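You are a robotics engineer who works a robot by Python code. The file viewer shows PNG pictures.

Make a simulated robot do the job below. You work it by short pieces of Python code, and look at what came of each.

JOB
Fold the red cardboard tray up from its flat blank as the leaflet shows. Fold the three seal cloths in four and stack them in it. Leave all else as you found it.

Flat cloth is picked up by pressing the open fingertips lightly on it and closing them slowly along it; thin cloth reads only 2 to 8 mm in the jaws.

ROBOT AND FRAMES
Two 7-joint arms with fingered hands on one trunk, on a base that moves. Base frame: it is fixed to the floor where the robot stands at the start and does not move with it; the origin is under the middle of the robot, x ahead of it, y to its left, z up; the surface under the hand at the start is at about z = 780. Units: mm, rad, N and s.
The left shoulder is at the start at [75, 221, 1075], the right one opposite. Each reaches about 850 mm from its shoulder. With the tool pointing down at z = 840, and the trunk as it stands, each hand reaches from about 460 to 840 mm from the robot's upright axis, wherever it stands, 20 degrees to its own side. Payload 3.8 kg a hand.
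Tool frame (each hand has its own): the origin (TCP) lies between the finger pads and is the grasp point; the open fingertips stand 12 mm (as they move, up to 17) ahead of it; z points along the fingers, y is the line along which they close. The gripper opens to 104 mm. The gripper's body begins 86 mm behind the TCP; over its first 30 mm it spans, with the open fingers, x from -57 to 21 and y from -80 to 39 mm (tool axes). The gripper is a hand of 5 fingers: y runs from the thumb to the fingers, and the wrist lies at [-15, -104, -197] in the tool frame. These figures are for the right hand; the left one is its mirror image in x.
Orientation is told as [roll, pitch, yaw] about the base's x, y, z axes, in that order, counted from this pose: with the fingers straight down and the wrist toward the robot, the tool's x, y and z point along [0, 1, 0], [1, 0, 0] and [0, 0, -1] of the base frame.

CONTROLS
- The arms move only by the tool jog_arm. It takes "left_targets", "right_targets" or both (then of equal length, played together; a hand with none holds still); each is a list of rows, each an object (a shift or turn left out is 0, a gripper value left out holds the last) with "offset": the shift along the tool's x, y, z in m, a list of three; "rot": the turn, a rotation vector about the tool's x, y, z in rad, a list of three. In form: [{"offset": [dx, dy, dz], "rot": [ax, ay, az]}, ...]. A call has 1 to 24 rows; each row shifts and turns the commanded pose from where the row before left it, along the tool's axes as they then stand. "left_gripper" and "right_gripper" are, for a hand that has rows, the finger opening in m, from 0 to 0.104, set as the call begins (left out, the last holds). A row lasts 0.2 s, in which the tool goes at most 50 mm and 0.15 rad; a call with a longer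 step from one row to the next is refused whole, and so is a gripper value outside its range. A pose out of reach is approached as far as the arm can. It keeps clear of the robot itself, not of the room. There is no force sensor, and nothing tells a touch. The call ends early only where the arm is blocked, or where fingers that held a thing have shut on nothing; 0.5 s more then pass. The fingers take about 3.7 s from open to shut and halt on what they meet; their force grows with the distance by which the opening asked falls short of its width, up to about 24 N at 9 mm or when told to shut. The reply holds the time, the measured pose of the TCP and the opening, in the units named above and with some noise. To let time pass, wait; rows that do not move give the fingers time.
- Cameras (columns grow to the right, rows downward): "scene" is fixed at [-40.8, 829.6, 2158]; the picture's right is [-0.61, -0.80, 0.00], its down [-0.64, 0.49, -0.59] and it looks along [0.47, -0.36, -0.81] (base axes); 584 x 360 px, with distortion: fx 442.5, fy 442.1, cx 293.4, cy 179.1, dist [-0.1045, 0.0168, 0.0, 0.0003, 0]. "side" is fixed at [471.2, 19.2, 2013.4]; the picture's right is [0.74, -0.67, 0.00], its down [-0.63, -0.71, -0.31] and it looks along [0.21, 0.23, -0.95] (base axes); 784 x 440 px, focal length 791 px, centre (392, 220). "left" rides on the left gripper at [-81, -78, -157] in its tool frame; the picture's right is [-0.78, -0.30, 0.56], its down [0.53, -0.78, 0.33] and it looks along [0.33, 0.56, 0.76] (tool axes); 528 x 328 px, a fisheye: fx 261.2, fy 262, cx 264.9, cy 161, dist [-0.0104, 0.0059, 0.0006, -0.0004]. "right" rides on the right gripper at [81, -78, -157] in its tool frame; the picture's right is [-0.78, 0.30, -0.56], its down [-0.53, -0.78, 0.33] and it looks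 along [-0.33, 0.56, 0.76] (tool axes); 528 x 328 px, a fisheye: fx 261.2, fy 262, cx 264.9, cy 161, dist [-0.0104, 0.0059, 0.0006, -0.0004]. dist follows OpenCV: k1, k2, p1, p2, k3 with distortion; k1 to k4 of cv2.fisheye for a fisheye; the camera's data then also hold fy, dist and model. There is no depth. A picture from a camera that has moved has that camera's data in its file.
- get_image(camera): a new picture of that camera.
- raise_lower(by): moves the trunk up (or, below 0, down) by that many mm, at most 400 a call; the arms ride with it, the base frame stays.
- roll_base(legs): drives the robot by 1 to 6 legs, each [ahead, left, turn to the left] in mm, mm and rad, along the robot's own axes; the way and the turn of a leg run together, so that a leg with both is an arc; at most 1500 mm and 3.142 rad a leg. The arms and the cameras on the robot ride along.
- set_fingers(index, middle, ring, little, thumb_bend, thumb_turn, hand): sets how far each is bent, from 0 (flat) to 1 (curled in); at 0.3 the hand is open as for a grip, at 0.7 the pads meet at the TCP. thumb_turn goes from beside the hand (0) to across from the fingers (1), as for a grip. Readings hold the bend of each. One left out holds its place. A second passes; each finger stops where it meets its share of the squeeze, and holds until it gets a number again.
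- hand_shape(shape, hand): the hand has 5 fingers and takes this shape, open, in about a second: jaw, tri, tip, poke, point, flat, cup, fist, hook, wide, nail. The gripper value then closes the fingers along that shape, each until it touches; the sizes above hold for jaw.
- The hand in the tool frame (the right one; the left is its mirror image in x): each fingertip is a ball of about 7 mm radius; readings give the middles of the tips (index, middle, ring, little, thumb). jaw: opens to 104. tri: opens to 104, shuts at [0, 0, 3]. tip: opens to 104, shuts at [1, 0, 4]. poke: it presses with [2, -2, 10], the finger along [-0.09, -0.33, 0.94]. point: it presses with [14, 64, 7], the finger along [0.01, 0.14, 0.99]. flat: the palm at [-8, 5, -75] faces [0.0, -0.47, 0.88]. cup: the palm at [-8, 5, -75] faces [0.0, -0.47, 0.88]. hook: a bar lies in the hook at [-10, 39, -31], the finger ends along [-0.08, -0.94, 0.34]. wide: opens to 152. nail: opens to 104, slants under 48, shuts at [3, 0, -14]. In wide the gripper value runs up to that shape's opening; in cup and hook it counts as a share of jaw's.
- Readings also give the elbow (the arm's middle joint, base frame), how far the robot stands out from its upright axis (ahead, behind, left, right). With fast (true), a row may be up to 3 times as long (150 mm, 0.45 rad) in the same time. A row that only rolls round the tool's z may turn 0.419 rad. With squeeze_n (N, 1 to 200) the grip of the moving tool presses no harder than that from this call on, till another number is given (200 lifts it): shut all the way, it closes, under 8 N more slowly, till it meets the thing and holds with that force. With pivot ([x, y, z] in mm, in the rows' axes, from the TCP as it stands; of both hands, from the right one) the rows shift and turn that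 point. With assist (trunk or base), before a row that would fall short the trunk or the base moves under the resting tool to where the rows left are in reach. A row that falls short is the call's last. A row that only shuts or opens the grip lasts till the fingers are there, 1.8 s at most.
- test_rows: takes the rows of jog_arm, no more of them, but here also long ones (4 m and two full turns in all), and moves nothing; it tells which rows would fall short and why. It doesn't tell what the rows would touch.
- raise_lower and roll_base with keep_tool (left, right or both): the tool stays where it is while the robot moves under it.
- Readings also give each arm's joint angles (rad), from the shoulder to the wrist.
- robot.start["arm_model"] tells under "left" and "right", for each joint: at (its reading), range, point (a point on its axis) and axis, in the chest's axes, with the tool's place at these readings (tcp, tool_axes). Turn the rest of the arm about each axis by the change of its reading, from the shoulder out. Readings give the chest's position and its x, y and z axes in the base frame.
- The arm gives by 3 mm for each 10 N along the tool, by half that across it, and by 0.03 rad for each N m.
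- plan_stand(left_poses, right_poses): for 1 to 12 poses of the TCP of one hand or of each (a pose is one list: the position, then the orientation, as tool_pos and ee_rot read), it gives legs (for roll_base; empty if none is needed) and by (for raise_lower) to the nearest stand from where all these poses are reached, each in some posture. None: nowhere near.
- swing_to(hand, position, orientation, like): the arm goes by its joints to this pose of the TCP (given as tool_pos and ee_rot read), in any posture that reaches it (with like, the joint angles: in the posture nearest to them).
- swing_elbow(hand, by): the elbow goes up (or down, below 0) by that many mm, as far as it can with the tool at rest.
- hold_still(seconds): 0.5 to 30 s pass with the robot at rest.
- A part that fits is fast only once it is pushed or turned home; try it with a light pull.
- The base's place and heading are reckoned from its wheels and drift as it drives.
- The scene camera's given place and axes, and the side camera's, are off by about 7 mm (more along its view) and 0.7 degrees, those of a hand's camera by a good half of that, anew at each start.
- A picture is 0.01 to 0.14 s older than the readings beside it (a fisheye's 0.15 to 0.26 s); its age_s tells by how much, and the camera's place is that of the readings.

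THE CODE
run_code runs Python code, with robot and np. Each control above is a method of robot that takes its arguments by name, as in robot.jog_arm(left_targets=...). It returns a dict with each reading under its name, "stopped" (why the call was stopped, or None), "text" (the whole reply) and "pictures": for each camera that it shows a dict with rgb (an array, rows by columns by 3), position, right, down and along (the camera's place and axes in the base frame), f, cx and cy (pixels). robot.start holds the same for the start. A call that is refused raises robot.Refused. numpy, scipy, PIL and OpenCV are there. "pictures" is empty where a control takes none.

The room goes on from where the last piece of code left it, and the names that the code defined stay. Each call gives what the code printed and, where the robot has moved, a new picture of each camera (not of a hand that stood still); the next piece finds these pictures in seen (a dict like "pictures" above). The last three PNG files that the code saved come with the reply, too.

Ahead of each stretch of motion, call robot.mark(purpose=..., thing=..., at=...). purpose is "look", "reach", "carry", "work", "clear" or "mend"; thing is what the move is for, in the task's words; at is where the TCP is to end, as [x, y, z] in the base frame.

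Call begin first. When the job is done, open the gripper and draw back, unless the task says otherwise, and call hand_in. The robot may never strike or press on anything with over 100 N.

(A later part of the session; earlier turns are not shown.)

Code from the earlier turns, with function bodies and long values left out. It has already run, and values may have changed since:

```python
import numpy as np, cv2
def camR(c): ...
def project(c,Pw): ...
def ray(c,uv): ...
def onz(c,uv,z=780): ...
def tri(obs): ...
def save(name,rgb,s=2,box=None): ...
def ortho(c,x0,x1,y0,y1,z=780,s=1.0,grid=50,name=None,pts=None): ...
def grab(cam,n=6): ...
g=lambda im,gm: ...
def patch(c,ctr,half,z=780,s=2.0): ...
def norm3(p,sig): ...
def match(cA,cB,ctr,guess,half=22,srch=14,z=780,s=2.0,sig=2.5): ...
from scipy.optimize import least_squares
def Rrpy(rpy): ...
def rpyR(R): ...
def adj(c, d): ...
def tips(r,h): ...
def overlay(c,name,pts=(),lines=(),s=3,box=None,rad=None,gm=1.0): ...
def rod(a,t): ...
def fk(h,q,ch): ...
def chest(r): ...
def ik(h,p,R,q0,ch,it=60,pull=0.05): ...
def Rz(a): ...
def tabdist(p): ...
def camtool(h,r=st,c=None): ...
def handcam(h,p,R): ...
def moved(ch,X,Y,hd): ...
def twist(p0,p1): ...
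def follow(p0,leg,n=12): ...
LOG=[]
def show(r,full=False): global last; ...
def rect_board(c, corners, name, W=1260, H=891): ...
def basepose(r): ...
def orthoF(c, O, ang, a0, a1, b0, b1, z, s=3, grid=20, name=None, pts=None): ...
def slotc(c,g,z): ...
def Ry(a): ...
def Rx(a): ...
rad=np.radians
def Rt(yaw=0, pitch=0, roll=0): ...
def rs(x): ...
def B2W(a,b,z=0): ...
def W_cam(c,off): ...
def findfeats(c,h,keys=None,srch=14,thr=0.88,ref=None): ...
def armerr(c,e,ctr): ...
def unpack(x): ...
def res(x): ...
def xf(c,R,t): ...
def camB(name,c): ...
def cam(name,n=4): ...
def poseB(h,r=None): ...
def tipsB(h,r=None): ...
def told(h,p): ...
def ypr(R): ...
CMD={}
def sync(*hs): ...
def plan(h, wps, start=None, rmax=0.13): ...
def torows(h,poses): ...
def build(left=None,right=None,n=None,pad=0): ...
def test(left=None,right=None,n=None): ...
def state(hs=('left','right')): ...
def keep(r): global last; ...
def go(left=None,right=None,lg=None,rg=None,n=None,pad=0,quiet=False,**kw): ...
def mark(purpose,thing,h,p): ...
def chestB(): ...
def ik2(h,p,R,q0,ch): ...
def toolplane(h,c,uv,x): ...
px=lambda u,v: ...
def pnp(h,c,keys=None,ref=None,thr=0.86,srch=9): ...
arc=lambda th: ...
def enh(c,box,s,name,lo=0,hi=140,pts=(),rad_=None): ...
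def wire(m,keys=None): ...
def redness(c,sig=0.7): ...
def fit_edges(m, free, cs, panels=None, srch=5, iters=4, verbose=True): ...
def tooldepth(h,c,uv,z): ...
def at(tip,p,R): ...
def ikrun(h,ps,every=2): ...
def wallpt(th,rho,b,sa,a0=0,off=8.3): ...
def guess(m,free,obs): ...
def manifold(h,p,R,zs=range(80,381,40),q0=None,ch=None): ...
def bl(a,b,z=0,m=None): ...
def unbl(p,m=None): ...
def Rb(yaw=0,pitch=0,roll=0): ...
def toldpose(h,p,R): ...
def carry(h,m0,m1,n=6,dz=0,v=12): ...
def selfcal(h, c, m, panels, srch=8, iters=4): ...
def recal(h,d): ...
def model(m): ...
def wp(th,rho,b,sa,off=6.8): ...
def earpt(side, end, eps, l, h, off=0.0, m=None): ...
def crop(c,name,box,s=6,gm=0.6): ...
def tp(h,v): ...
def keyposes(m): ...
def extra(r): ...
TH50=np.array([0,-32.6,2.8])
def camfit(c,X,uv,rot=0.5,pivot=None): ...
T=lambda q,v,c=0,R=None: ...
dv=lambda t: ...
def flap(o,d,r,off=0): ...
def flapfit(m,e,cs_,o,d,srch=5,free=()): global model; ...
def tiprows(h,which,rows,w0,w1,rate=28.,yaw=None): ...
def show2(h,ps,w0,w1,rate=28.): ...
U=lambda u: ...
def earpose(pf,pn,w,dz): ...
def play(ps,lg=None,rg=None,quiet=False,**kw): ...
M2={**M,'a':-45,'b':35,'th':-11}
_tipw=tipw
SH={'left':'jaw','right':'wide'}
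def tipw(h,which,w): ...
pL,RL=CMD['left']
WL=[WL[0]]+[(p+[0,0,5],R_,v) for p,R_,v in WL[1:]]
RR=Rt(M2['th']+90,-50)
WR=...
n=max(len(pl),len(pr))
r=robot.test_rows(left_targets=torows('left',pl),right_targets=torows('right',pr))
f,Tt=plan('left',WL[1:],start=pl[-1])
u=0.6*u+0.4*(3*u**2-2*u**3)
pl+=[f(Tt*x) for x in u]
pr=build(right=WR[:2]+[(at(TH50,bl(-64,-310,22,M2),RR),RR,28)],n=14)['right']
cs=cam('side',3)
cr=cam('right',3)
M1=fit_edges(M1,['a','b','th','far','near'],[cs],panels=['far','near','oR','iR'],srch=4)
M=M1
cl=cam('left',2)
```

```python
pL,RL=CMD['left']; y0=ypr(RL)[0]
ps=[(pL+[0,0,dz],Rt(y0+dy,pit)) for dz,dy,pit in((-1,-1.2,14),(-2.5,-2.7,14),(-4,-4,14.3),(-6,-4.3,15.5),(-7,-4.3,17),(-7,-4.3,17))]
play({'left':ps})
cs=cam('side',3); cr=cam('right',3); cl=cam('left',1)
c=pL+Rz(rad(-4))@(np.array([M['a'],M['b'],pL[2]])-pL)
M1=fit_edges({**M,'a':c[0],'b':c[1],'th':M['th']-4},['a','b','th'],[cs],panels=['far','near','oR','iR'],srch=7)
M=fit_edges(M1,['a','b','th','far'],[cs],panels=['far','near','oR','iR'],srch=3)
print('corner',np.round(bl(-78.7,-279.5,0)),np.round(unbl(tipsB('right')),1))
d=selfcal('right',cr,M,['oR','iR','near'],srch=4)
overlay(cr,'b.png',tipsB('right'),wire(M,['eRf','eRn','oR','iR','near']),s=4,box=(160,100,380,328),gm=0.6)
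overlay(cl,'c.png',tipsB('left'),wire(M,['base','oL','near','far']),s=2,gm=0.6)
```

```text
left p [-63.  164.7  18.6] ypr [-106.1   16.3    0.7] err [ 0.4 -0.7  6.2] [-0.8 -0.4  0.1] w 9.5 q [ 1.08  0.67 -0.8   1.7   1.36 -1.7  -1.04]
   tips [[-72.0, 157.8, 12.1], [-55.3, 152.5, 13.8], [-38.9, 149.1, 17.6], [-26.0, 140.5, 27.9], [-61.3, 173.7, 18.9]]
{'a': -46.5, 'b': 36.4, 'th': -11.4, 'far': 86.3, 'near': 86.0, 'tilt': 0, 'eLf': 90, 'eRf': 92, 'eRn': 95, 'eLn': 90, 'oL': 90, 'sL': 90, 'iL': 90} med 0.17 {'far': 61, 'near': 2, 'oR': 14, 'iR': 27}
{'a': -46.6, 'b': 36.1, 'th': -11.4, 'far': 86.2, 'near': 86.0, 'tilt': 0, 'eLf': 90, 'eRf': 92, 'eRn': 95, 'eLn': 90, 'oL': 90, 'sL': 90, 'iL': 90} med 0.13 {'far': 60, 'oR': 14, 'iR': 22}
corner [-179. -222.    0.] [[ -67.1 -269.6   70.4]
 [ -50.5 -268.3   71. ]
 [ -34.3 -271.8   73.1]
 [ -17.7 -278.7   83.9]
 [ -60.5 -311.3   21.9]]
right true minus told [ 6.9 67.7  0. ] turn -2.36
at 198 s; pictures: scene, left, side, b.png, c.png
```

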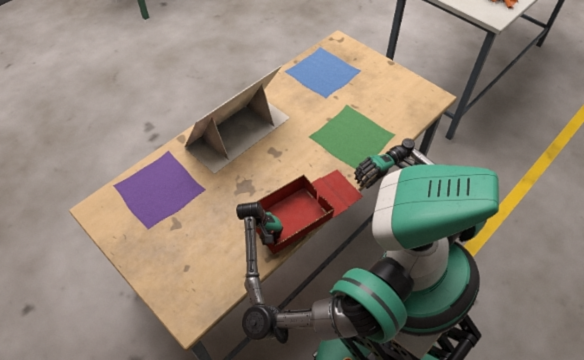

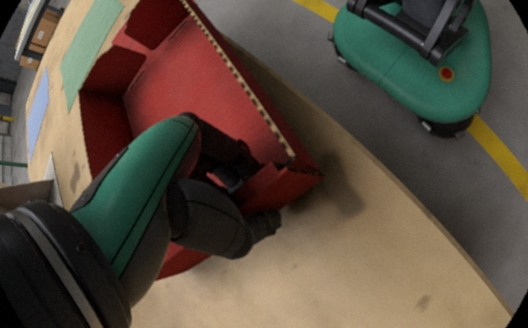

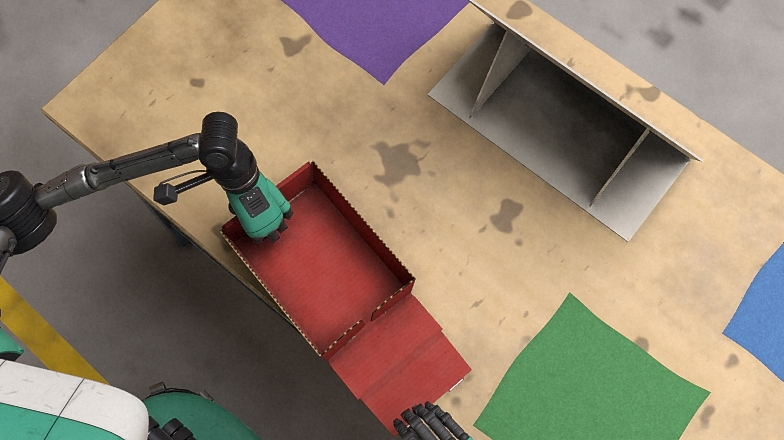

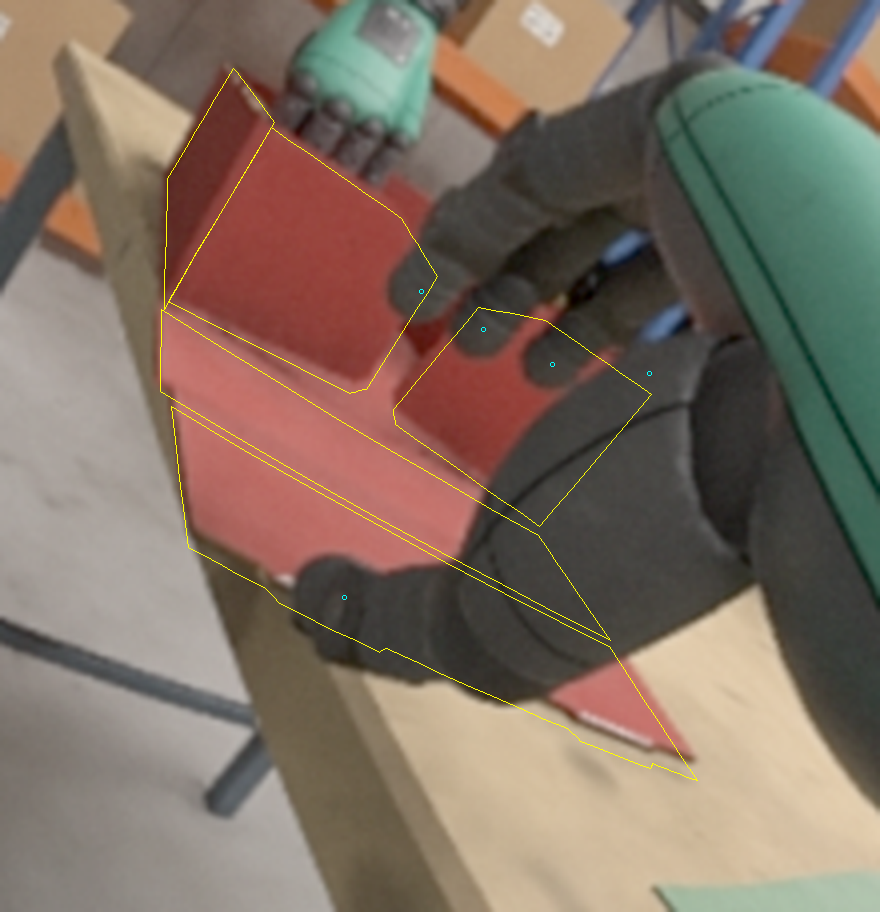

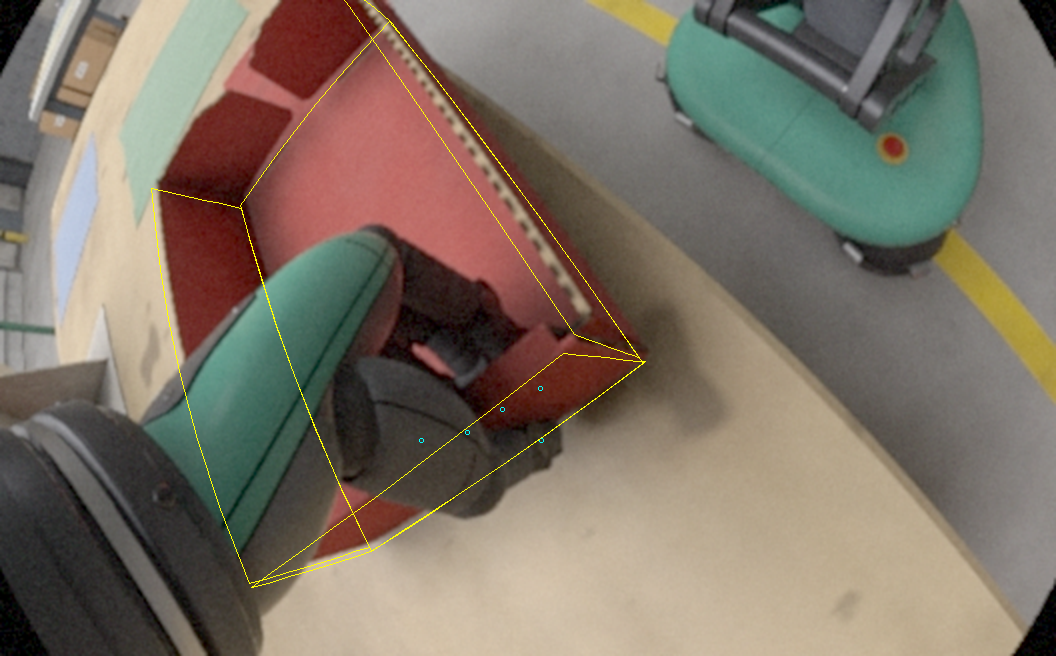

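```python
import glob
fs=sorted(glob.glob('/workdir/runs/start0/lib*.py'))
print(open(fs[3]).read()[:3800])
cs=cam('side',3); cr=cam('right',2); cl=cam('left',2)
overlay(cs,'s.png',pts=list(tipsB('left'))+list(tipsB('right')),lines=wire(M),s=3,box=(200,120,600,440))
overlay(cr,'r.png',pts=list(tipsB('right')),lines=wire(M),s=2)
overlay(cl,'l.png',lines=[],s=2)
state()
```

```text
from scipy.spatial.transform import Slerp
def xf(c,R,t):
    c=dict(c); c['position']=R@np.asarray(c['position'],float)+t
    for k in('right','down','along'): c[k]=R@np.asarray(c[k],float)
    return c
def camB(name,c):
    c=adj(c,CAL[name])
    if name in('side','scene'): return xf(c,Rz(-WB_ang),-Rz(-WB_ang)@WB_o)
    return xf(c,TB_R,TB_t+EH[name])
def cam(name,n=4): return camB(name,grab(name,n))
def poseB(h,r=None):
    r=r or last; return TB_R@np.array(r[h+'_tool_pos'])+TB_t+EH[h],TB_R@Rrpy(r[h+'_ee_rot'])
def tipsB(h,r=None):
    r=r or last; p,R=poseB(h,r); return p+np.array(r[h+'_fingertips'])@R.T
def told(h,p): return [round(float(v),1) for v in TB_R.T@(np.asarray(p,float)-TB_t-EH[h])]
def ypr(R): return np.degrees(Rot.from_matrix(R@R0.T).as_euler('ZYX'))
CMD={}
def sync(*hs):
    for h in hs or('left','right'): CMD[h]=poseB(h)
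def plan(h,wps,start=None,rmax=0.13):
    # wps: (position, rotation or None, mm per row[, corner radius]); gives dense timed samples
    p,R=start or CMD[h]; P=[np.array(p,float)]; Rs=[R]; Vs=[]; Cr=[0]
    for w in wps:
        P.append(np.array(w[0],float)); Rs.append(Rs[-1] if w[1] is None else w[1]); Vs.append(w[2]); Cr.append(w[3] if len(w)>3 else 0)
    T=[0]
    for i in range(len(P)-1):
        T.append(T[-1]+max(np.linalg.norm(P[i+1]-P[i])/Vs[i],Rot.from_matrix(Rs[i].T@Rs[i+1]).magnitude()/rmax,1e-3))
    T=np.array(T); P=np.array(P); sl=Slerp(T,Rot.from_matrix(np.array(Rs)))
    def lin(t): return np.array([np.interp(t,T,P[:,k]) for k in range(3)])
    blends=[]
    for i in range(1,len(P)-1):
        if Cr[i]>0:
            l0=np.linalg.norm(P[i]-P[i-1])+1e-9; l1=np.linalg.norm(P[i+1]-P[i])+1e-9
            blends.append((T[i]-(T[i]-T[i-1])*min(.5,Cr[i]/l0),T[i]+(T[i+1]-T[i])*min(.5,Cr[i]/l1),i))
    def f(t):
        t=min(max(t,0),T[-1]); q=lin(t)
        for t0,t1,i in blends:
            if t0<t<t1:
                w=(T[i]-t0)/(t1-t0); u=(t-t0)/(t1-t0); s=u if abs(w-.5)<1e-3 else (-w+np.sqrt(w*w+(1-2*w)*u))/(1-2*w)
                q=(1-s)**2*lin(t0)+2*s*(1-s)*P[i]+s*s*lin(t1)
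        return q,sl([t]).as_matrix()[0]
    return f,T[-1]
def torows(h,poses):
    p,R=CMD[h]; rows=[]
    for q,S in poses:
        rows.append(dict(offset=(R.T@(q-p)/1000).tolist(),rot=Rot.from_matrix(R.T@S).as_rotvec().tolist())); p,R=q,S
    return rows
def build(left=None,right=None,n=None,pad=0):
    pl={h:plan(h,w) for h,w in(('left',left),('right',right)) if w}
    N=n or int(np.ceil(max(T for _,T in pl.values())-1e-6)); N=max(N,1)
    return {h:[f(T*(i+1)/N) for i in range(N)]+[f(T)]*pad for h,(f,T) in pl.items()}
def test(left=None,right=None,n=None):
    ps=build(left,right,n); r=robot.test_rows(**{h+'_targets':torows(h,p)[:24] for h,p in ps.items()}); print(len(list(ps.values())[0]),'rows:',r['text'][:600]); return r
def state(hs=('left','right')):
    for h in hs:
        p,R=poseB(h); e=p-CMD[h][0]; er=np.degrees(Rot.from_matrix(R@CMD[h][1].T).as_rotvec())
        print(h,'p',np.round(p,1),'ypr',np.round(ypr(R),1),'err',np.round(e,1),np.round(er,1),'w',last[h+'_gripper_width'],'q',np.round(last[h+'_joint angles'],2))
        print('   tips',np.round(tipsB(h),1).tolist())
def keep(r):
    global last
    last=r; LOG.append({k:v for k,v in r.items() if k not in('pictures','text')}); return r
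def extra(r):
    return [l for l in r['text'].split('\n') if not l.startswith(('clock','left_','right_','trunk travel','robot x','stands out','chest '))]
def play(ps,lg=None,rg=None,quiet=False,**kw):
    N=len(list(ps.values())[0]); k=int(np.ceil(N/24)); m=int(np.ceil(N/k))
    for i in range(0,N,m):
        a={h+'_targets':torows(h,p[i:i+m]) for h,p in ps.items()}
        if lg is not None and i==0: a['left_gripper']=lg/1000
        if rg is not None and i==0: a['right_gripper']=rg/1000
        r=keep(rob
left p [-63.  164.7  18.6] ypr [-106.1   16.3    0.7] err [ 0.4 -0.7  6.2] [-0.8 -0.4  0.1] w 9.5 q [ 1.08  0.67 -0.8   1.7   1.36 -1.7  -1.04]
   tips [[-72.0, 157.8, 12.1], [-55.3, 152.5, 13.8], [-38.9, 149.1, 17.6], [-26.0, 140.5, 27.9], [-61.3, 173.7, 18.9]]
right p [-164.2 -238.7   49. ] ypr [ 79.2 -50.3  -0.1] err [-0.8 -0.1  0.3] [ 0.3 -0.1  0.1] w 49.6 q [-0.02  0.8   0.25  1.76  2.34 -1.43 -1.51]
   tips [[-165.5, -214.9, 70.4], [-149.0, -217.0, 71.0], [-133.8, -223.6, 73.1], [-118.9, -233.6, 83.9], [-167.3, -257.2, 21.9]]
at 198 s; pictures: s.png, r.png, l.png
```

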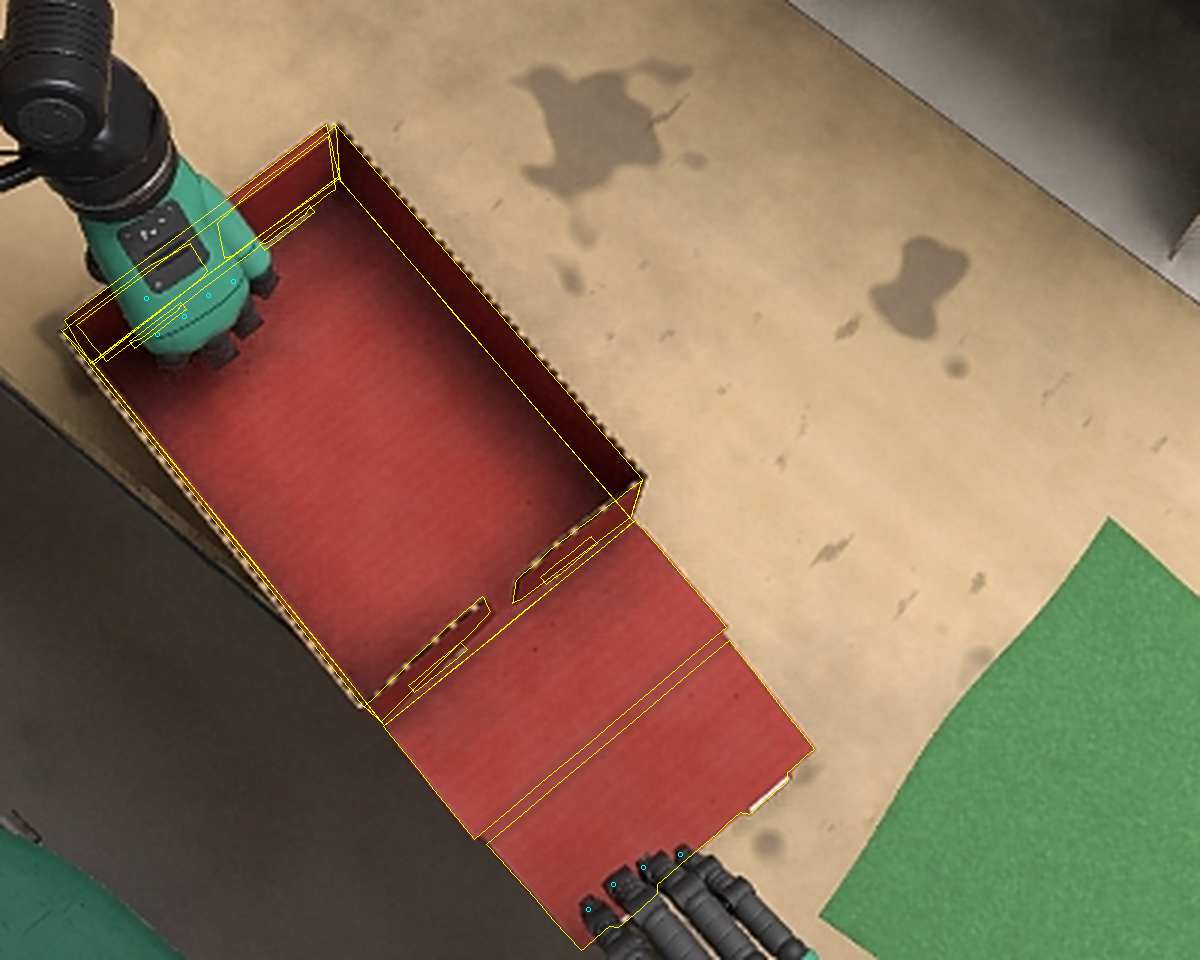

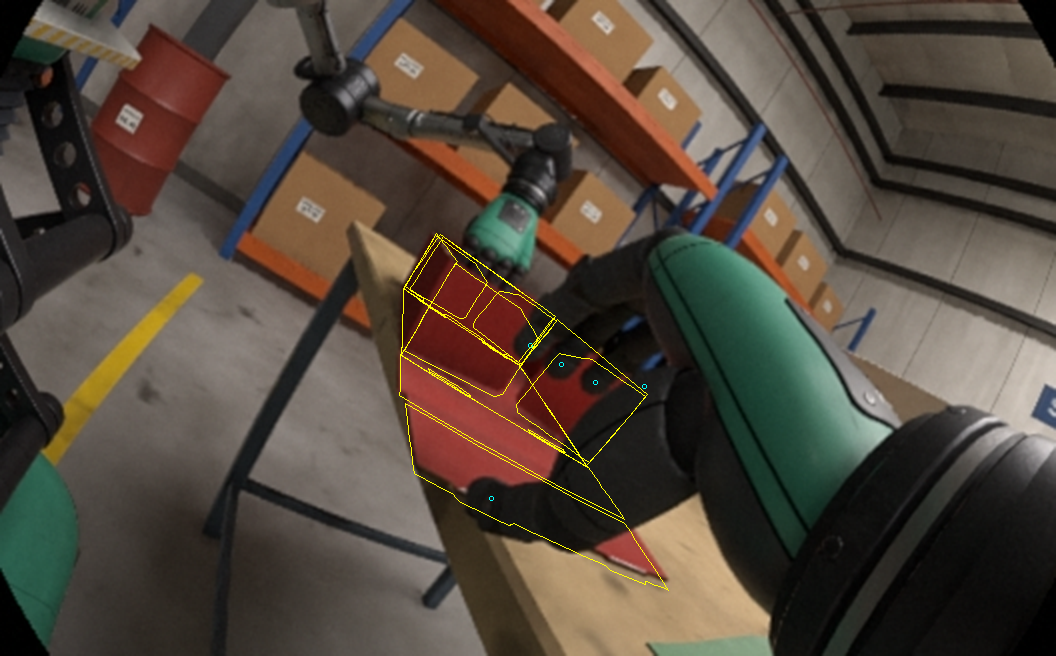

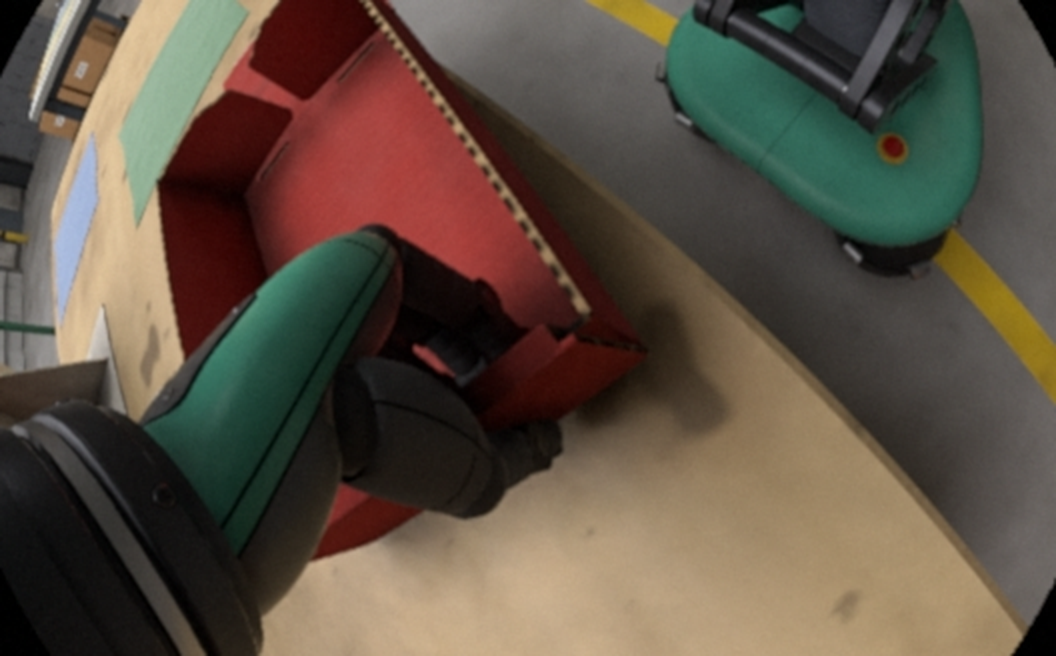

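```python
R_=Rb(90,-50); TH=tp('right',TH50)
W_=lambda b,z,a=-65:at(TH,bl(a,-b,z),R_)
wps=[(W_(306,-13),R_,16,12),(W_(262,-13),R_,14)]
test(right=wps+[(W_(263,0),R_,10),(W_(260,26),R_,12),(W_(245,60),R_,14)])
mark('reach','right end flap of the red tray',h='right',p=wps[-1][0])
go(right=wps,quiet=True)
wps=[(W_(263,0),R_,10,5),(W_(260,26,-64),R_,12,8),(W_(245,60,-64),R_,14)]
mark('work','right end wall of the red tray',h='right',p=wps[-1][0])
go(right=wps,pad=1); state(('left',))
cs=cam('side',3); cr=cam('right',2); cl=cam('left',2)
m=flapfit(M,'R',[cs],20,10,srch=8)
overlay(cs,'s.png',pts=list(tipsB('right')),lines=wire(m),s=3,box=(200,120,600,440))
overlay(cr,'r.png',pts=list(tipsB('right')),lines=wire(m),s=2)
```

```text
12 rows: every row is in reach
right fingertips at the last pose, as now bent (base frame): [[563.0, 120.0, 887.0], [580.0, 119.0, 887.0], [596.0, 116.0, 890.0], [612.0, 108.0, 900.0], [569.0, 77.0, 838.0]]
right p [-154.4 -173.3   86.4] ypr [ 78.3 -49.9   0.4] err [-0.4 -0.3 -0.3] [-0.   0.3 -0. ] w 50.0 q [ 0.02  0.8   0.18  1.96  2.28 -1.24 -1.35]
   tips [[-155.4, -149.4, 107.7], [-138.9, -151.6, 108.1], [-123.7, -158.3, 110.2], [-108.9, -168.4, 121.0], [-158.5, -193.3, 58.3]]
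left p [-63.  165.   18.8] ypr [-106.3   16.4    0.6] err [ 0.5 -0.4  6.4] [-0.8 -0.4 -0.1] w 9.5 q [ 1.08  0.67 -0.8   1.7   1.36 -1.7  -1.04]
   tips [[-71.6, 156.9, 13.0], [-56.2, 154.0, 13.3], [-38.9, 149.4, 17.7], [-26.0, 140.7, 28.1], [-58.6, 174.8, 19.4]]
{'a': -46.6, 'b': 36.1, 'th': -11.4, 'far': 86.2, 'near': 86.0, 'tilt': 0, 'eLf': 90, 'eRf': 92, 'eRn': 95, 'eLn': 90, 'oL': 90, 'sL': 90, 'iL': 90, 'oR': 26.0, 'sR': 2.5} med 0.23 {'oR': 14, 'iR': 25}
at 202 s; pictures: scene, right, side, s.png, r.png
```

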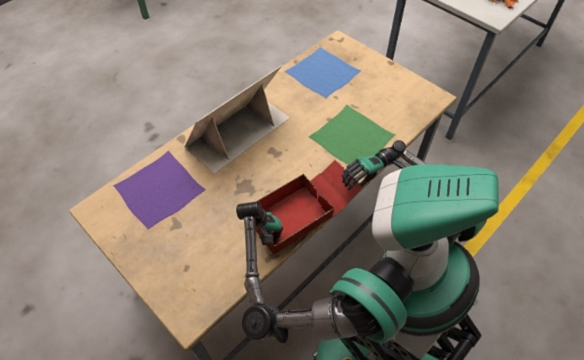

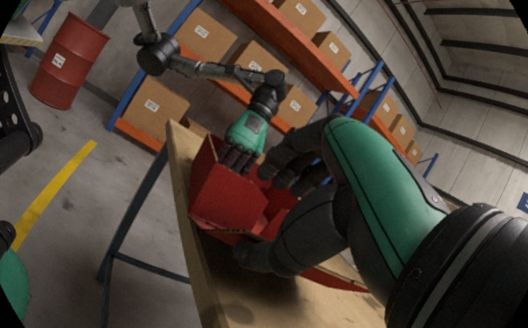

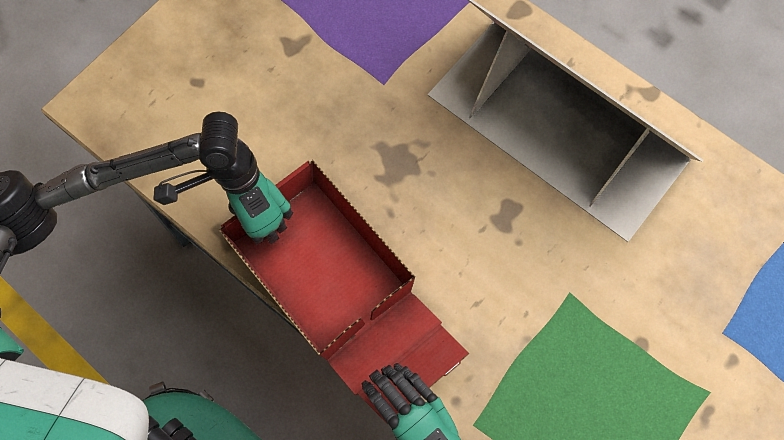

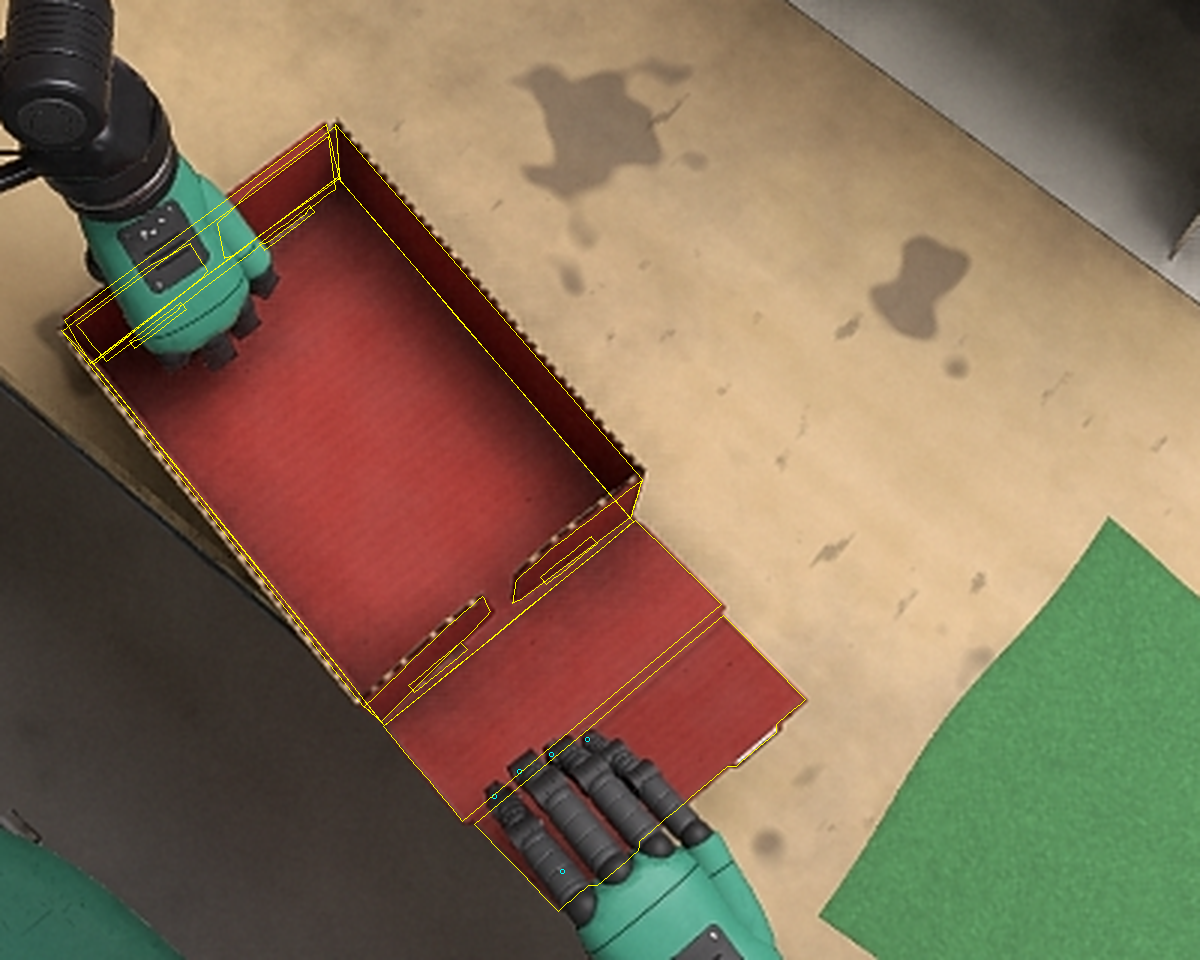

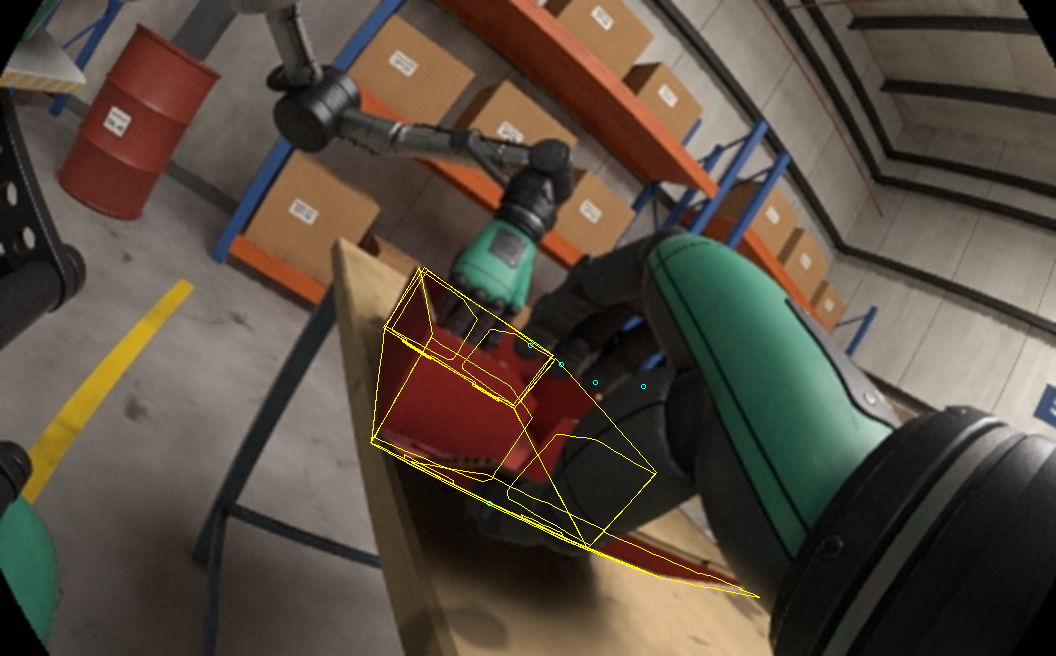

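```python
wps=[(W_(b,z,-62),R_,13,8) for b,z in[(220,88),(191,106),(168,116),(145,121)]]+[(W_(122,119,-62),R_,11)]
test(right=wps)
mark('work','right end wall of the red tray',h='right',p=wps[-1][0])
go(right=wps,pad=1); state(('left',))
cs=cam('side',3); cr=cam('right',2); cl=cam('left',2)
m=flapfit(M,'R',[cs],90,18,srch=6)
overlay(cs,'s.png',pts=list(tipsB('right')),lines=wire(m),s=3,box=(200,120,600,440))
overlay(cr,'r.png',pts=list(tipsB('right')),lines=wire(m),s=2)
overlay(cl,'l.png',pts=list(tipsB('right')),lines=wire(m),s=2)
```

```text
12 rows: every row is in reach
right fingertips at the last pose, as now bent (base frame): [[569.0, 243.0, 947.0], [586.0, 242.0, 947.0], [602.0, 239.0, 949.0], [618.0, 231.0, 959.0], [574.0, 200.0, 898.0]]
right p [-128.2  -53.7  146. ] ypr [ 78.6 -50.    0.1] err [-0.5 -0.9  0.3] [0.  0.1 0. ] w 49.3 q [ 0.37  0.78 -0.18  2.11  2.06 -0.94 -1.05]
   tips [[-129.4, -29.9, 167.3], [-112.9, -32.1, 167.8], [-97.7, -38.7, 170.0], [-82.8, -48.8, 180.8], [-132.7, -71.5, 119.7]]
left p [-63.1 164.7  18.7] ypr [-106.3   16.7    0.6] err [ 0.3 -0.7  6.3] [-0.4 -0.5 -0.1] w 9.5 q [ 1.09  0.66 -0.8   1.7   1.36 -1.7  -1.04]
   tips [[-71.2, 158.3, 13.4], [-56.3, 153.8, 13.2], [-39.1, 149.1, 17.6], [-26.1, 140.3, 27.9], [-60.9, 173.4, 18.8]]
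{'a': -46.6, 'b': 36.1, 'th': -11.4, 'far': 86.2, 'near': 86.0, 'tilt': 0, 'eLf': 90, 'eRf': 92, 'eRn': 95, 'eLn': 90, 'oL': 90, 'sL': 90, 'iL': 90, 'oR': 88.9, 'sR': 6.8} med 0.31 {'oR': 26, 'iR': 13}
at 205 s; pictures: scene, right, side, s.png, r.png, l.png
```

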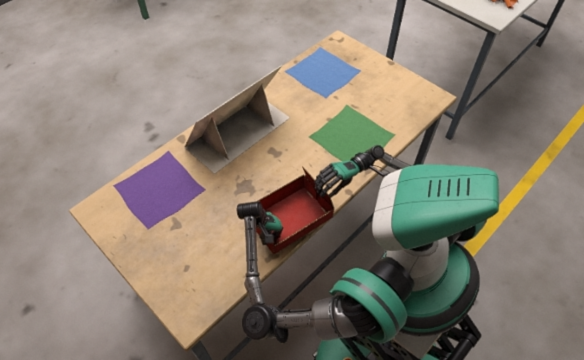

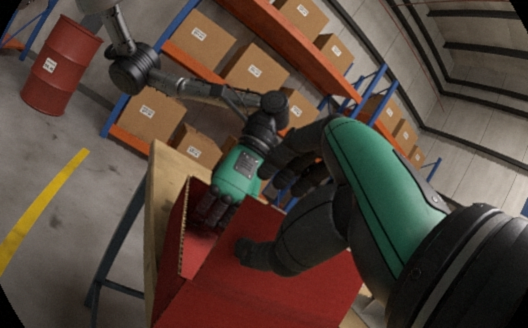

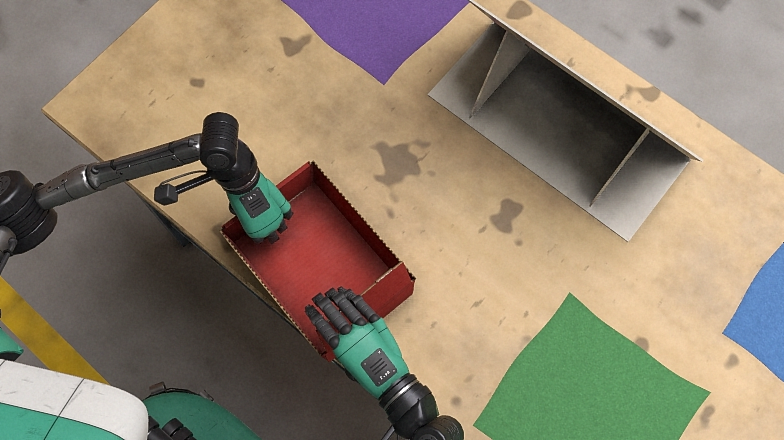

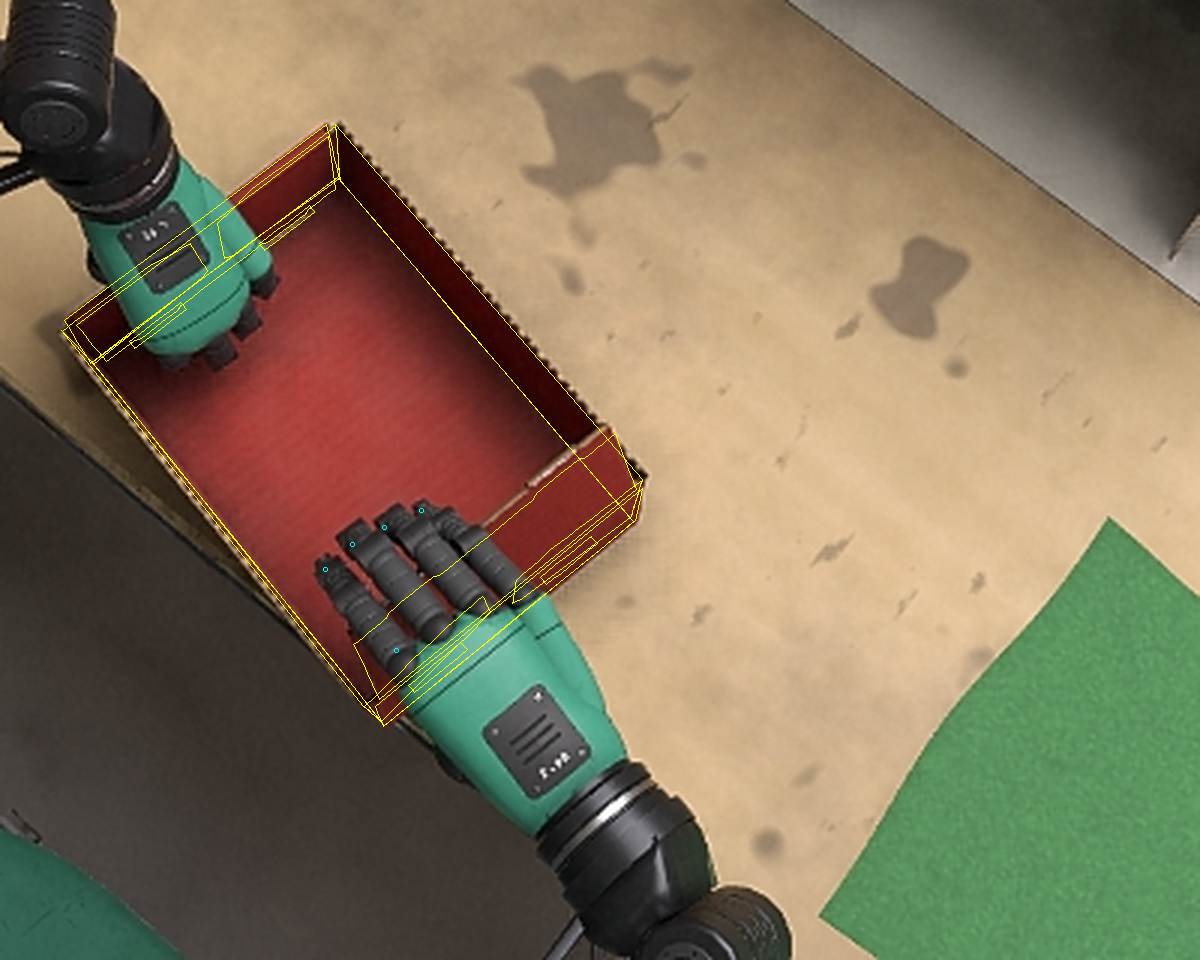

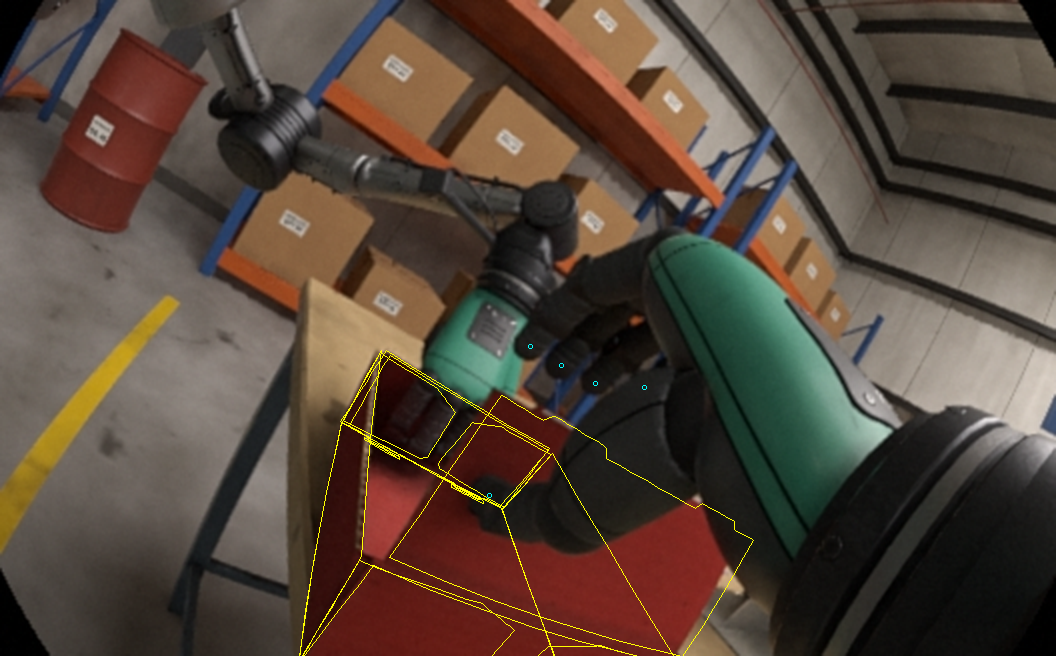

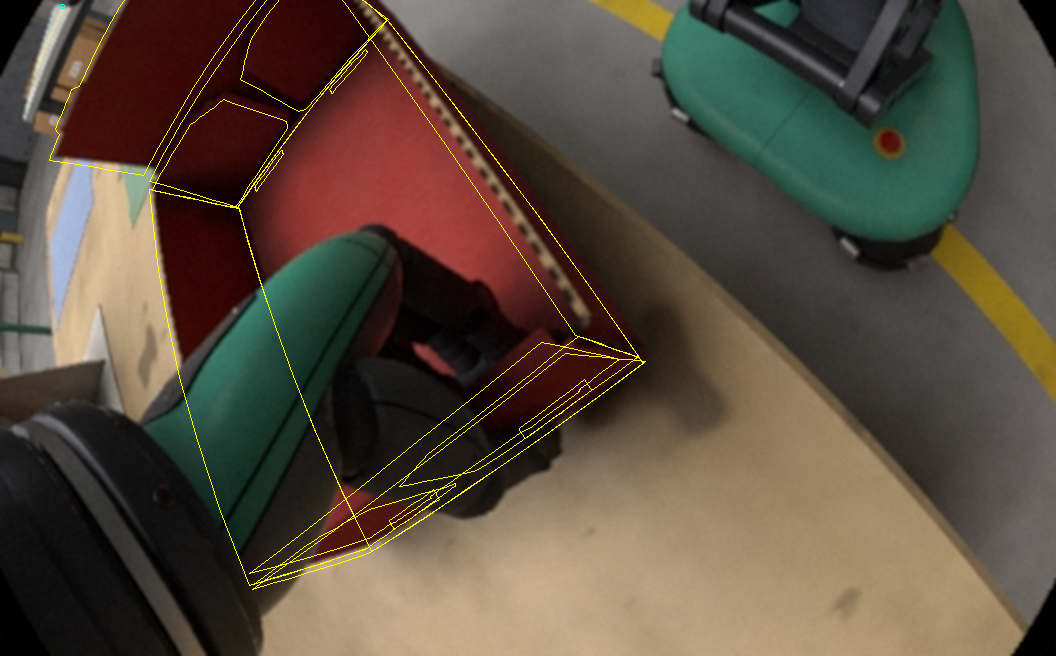

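```python
print(LOG[-1].keys())
for r in LOG[-34:-6]:
    p,R=poseB('left',r); t=tipsB('left',r)
    print(round(r.get('clock',0),1),'ypr',np.round(ypr(R)),'w',r['left_gripper_width'],'th',np.round(t[4]),'ix',np.round(t[0]),'mid',np.round(t[1]),'lit',np.round(t[3]),(r['stopped'] or '')[:25])
```

```text
dict_keys(['stopped', 'clock', 'left_tool_pos', 'left_ee_rot', 'left_gripper_width', 'left_shape', 'left_bend', 'left_fingertips', 'left_joint angles', 'left_elbow', 'right_tool_pos', 'right_ee_rot', 'right_gripper_width', 'right_shape', 'right_bend', 'right_fingertips', 'right_joint angles', 'right_elbow', "right joints allow a turn about the tool's z of", 'trunk travel left (down, up)', 'robot x, y, heading', 'stands out', 'chest position', 'chest axes'])
132.5 ypr [-73. -50.   0.] w 94.2 th [-72.  99.  38.] ix [-54.  28. 124.] mid [-38.  31. 125.] lit [-13.  59. 138.] 
137.2 ypr [-73. -50.   0.] w 93.8 th [-72.  87.  32.] ix [-55.  16. 119.] mid [-39.  18. 119.] lit [-14.  47. 132.] 
140.0 ypr [-72. -50.   0.] w 95.2 th [ 70. 229.  29.] ix [ 87. 155. 118.] mid [104. 158. 118.] lit [129. 186. 131.] 
143.0 ypr [-72. -50.   0.] w 91.5 th [ 23. 130.  37.] ix [ 40.  59. 123.] mid [ 57.  62. 124.] lit [ 81.  90. 136.] 
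147.6 ypr [-72. -50.   0.] w 92.5 th [ 33. 120.  31.] ix [ 50.  49. 117.] mid [ 67.  51. 118.] lit [ 92.  80. 131.] 
149.1 ypr [-72. -50.   0.] w 51.3 th [-10. 175.  53.] ix [ -2. 133. 103.] mid [ 13. 138. 103.] lit [ 41. 155. 114.] 
151.3 ypr [-68. -50.   0.] w 50.3 th [-176.  276.  -15.] ix [-165.  234.   34.] mid [-151.  241.   35.] lit [-126.  263.   46.] 
152.8 ypr [-68. -50.   0.] w 50.3 th [-176.  275.  -15.] ix [-165.  234.   35.] mid [-151.  241.   36.] lit [-126.  263.   46.] 
154.7 ypr [-68. -50.   0.] w 50.3 th [-175.  275.  -15.] ix [-164.  234.   34.] mid [-150.  241.   35.] lit [-125.  263.   46.] 
156.3 ypr [-69. -50.   0.] w 50.7 th [-163.  236.  -16.] ix [-153.  195.   34.] mid [-139.  201.   35.] lit [-114.  222.   46.] 
158.6 ypr [-69. -50.  -0.] w 50.7 th [-139.  170.  106.] ix [-129.  128.  155.] mid [-114.  135.  156.] lit [-89. 156. 167.] 
160.0 ypr [-69. -50.  -0.] w 50.3 th [-114.  106.  119.] ix [-105.   65.  169.] mid [-90.  71. 170.] lit [-65.  92. 180.] 
162.2 ypr [-69. -31.   0.] w 13.9 th [-105.   83.  106.] ix [-102.   57.  120.] mid [-86.  64. 119.] lit [-58.  82. 133.] 
164.4 ypr [-70.  -9.   0.] w 57.5 th [-102.  132.   95.] ix [-82.  60. 105.] mid [-69.  70. 104.] lit [-38.  79. 120.] 
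166.5 ypr [-69. -42.  -0.] w 67.0 th [-100.  130.   49.] ix [-84.  70. 103.] mid [-66.  74. 105.] lit [-41.  96. 116.] 
170.7 ypr [-69. -42.  -0.] w 69.4 th [-97. 129.  48.] ix [-81.  70. 105.] mid [-65.  75. 104.] lit [-40.  96. 117.] 
171.6 ypr [-69. -42.  -0.] w 69.4 th [-98. 129.  48.] ix [-81.  70. 105.] mid [-65.  75. 104.] lit [-40.  96. 117.] 
173.1 ypr [-69. -42.  -0.] w 69.0 th [-98. 128.  48.] ix [-82.  70. 104.] mid [-66.  76. 103.] lit [-41.  96. 116.] stopped in row 6 (right h
175.2 ypr [-68.  -6.  -0.] w 34.7 th [-96. 124.  36.] ix [-84.  80.  38.] mid [-69.  85.  40.] lit [-40. 101.  54.] stopped in row 8 (left ha
176.7 ypr [-68.  -6.  -0.] w 21.4 th [-94. 118.  36.] ix [-88.  87.  37.] mid [-70.  93.  38.] lit [-43. 109.  53.] 
178.0 ypr [-68.  -1.   0.] w 16.0 th [-95. 122.  36.] ix [-89.  91.  34.] mid [-72.  96.  35.] lit [-44. 112.  51.] 
179.8 ypr [-68.  -0.  -0.] w 14.6 th [-98. 126.  40.] ix [-91.  96.  38.] mid [-76. 101.  38.] lit [-48. 117.  54.] 
181.3 ypr [-68.  10.   0.] w 30.9 th [-98. 128.  23.] ix [-88.  86.  14.] mid [-72.  91.  13.] lit [-41. 102.  30.] 
183.2 ypr [-68.  10.   0.] w 13.6 th [-96. 121.  25.] ix [-94. 103.  18.] mid [-78. 108.  20.] lit [-48. 118.  34.] 
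184.3 ypr [-68.  14.   0.] w 11.6 th [-96. 121.  20.] ix [-95. 102.  13.] mid [-78. 109.  15.] lit [-48. 119.  29.] 
187.4 ypr [-68.  14.   0.] w 10.2 th [-96. 122.  20.] ix [-93. 103.  13.] mid [-79. 109.  15.] lit [-49. 119.  29.] 
189.3 ypr [-68.  14.   0.] w 10.2 th [-96. 122.  20.] ix [-93. 103.  13.] mid [-79. 109.  15.] lit [-49. 119.  29.] 
190.7 ypr [-68.  14.   0.] w 9.9 th [-97. 123.  19.] ix [-96. 103.  14.] mid [-79. 109.  15.] lit [-49. 119.  29.]
at 205 s; pictures: none, as the robot has not moved
```

```python
def fr(q,off=7,o=90):
    s=least_squares(lambda x:flap(o,x[0],x[1],off)-q,[min(175,max(10,np.degrees(np.arctan2(q[1]-79,q[0]-124))%360-95)),50]); return np.round([o+s.x[0],s.x[1]])
def show3(h,ps,w0,w1,rate=28.):
    for i,(p,R) in enumerate(ps):
        w=w0+np.sign(w1-w0)*min(abs(w1-w0),rate*0.2*(i+1)); t=unbl(p+R@tipw(h,'thumb',w)); x=unbl(p+R@tipw(h,'index',w))
        print(i,'w',round(w),'pit',round(ypr(R)[1]),'thumb',np.round(t),fr([abs(t[1]),t[2]],9),'index',np.round(x),fr([abs(x[1]),x[2]]))
A=[((-62,-b,z),p) for b,z,p in[(117,118,-48),(112,116,-46),(108,114,-43),(104,111,-40),(101,109,-37),(99,107,-34),(98,105,-31)]]
pa=tiprows('right','thumb',A,50,13); show3('right',pa,50,13)
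Bq=[((a,-b,z),p) for a,b,z,p in[(-55,73,116,-27),(-53,73,113,-23),(-50,73,110,-19),(-47,73,107,-15),(-44,73,105,-13),(-41,73,104,-11),(-39,73,103,-10),(-38,73,102,-11),(-38,72,100,-14)]]
pb=tiprows('right','index',Bq,13,58); show3('right',pb,13,58)
C1=[((-43,-b,z),p) for b,z,p in[(139,73,-18),(138,63,-18),(137,55,-16),(137,48,-13),(137,41,-10)]]
pc=tiprows('right','thumb',C1,58,47); show3('right',pc,58,47)
C2=[((-43,-b,z),p) for b,z,p in[(137,35,-6),(137,30,-1),(136,26,4),(136,24,7),(135.5,22.5,10)]]
pd=tiprows('right','thumb',C2,47,30); show3('right',pd,47,30)
print(robot.test_rows(right_targets=torows('right',(pa+pb+pc+pd)[::2]+pd[-1:]),)['text'][:500] if 0 else '')
r=robot.test_rows(right_targets=torows('right',(pa+pb+pc+pd)[2:]));print(r['text'][:400])
```

```text
0 w 44 pit -48 thumb [ -62. -117.  118.] [119.  36.] index [-68. -77. 161.] [126.  93.]
1 w 39 pit -46 thumb [ -62. -112.  116.] [126.  36.] index [-68. -75. 153.] [130.  88.]
2 w 33 pit -43 thumb [ -62. -108.  114.] [133.  36.] index [-68. -73. 146.] [134.  83.]
3 w 28 pit -40 thumb [ -62. -104.  111.] [140.  35.] index [-68. -71. 137.] [139.  77.]
4 w 22 pit -37 thumb [ -62. -101.  109.] [145.  36.] index [-68. -71. 130.] [143.  72.]
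5 w 16 pit -34 thumb [-62. -99. 107.] [149.  36.] index [-68. -73. 124.] [147.  67.]
6 w 13 pit -31 thumb [-62. -98. 105.] [153.  35.] index [-68. -74. 118.] [150.  63.]
0 w 19 pit -27 thumb [ -49. -103.  102.] [154.  29.] index [-55. -73. 116.] [153.  62.]
1 w 24 pit -23 thumb [ -47. -109.   99.] [154.  22.] index [-53. -73. 113.] [155.  60.]
2 w 30 pit -19 thumb [ -44. -115.   97.] [152.  16.] index [-50. -73. 110.] [157.  59.]
3 w 35 pit -15 thumb [ -41. -121.   95.] [146.  11.] index [-47. -73. 107.] [160.  57.]
4 w 41 pit -13 thumb [ -38. -127.   94.] [134.   8.] index [-44. -73. 105.] [162.  56.]
5 w 47 pit -11 thumb [ -35. -132.   93.] [110.   9.] index [-41. -73. 104.] [163.  56.]
6 w 52 pit -10 thumb [ -33. -138.   92.] [86. 11.] index [-39. -73. 103.] [164.  56.]
7 w 58 pit -11 thumb [ -32. -143.   89.] [63. 13.] index [-38. -73. 102.] [165.  55.]
8 w 58 pit -14 thumb [ -32. -142.   84.] [56.  8.] index [-38. -72. 100.] [167.  55.]
0 w 52 pit -18 thumb [ -43. -139.   73.] [486.  -3.] index [-49. -76.  93.] [174.  49.]
1 w 47 pit -18 thumb [ -43. -138.   63.] [455.  -8.] index [-49. -80.  81.] [188.  43.]
2 w 47 pit -16 thumb [ -43. -137.   55.] [331.  21.] index [-49. -78.  71.] [200.  45.]
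3 w 47 pit -13 thumb [ -43. -137.   48.] [317.  28.] index [-49. -78.  61.] [210.  48.]
4 w 47 pit -10 thumb [ -43. -137.   41.] [308.  35.] index [-49. -77.  51.] [219.  53.]
0 w 41 pit -6 thumb [ -43. -137.   35.] [303.  41.] index [-49. -82.  40.] [231.  55.]
1 w 36 pit -1 thumb [ -43. -137.   30.] [299.  46.] index [-49. -87.  30.] [240.  59.]
2 w 30 pit 4 thumb [ -43. -136.   26.] [296.  50.] index [-49. -92.  22.] [248.  63.]
3 w 30 pit 7 thumb [ -43. -136.   24.] [295.  52.] index [-49. -92.  18.] [249.  66.]
4 w 30 pit 10 thumb [ -43. -136.   23.] [294.  53.] index [-49. -92.  14.] [250.  70.]

every row is in reach
right fingertips at the last pose, as now bent (base frame): [[588.0, 240.0, 791.0], [605.0, 240.0, 791.0], [621.0, 240.0, 795.0], [637.0, 245.0, 806.0], [592.0, 177.0, 803.0]]
at 205 s; pictures: scene, side
```

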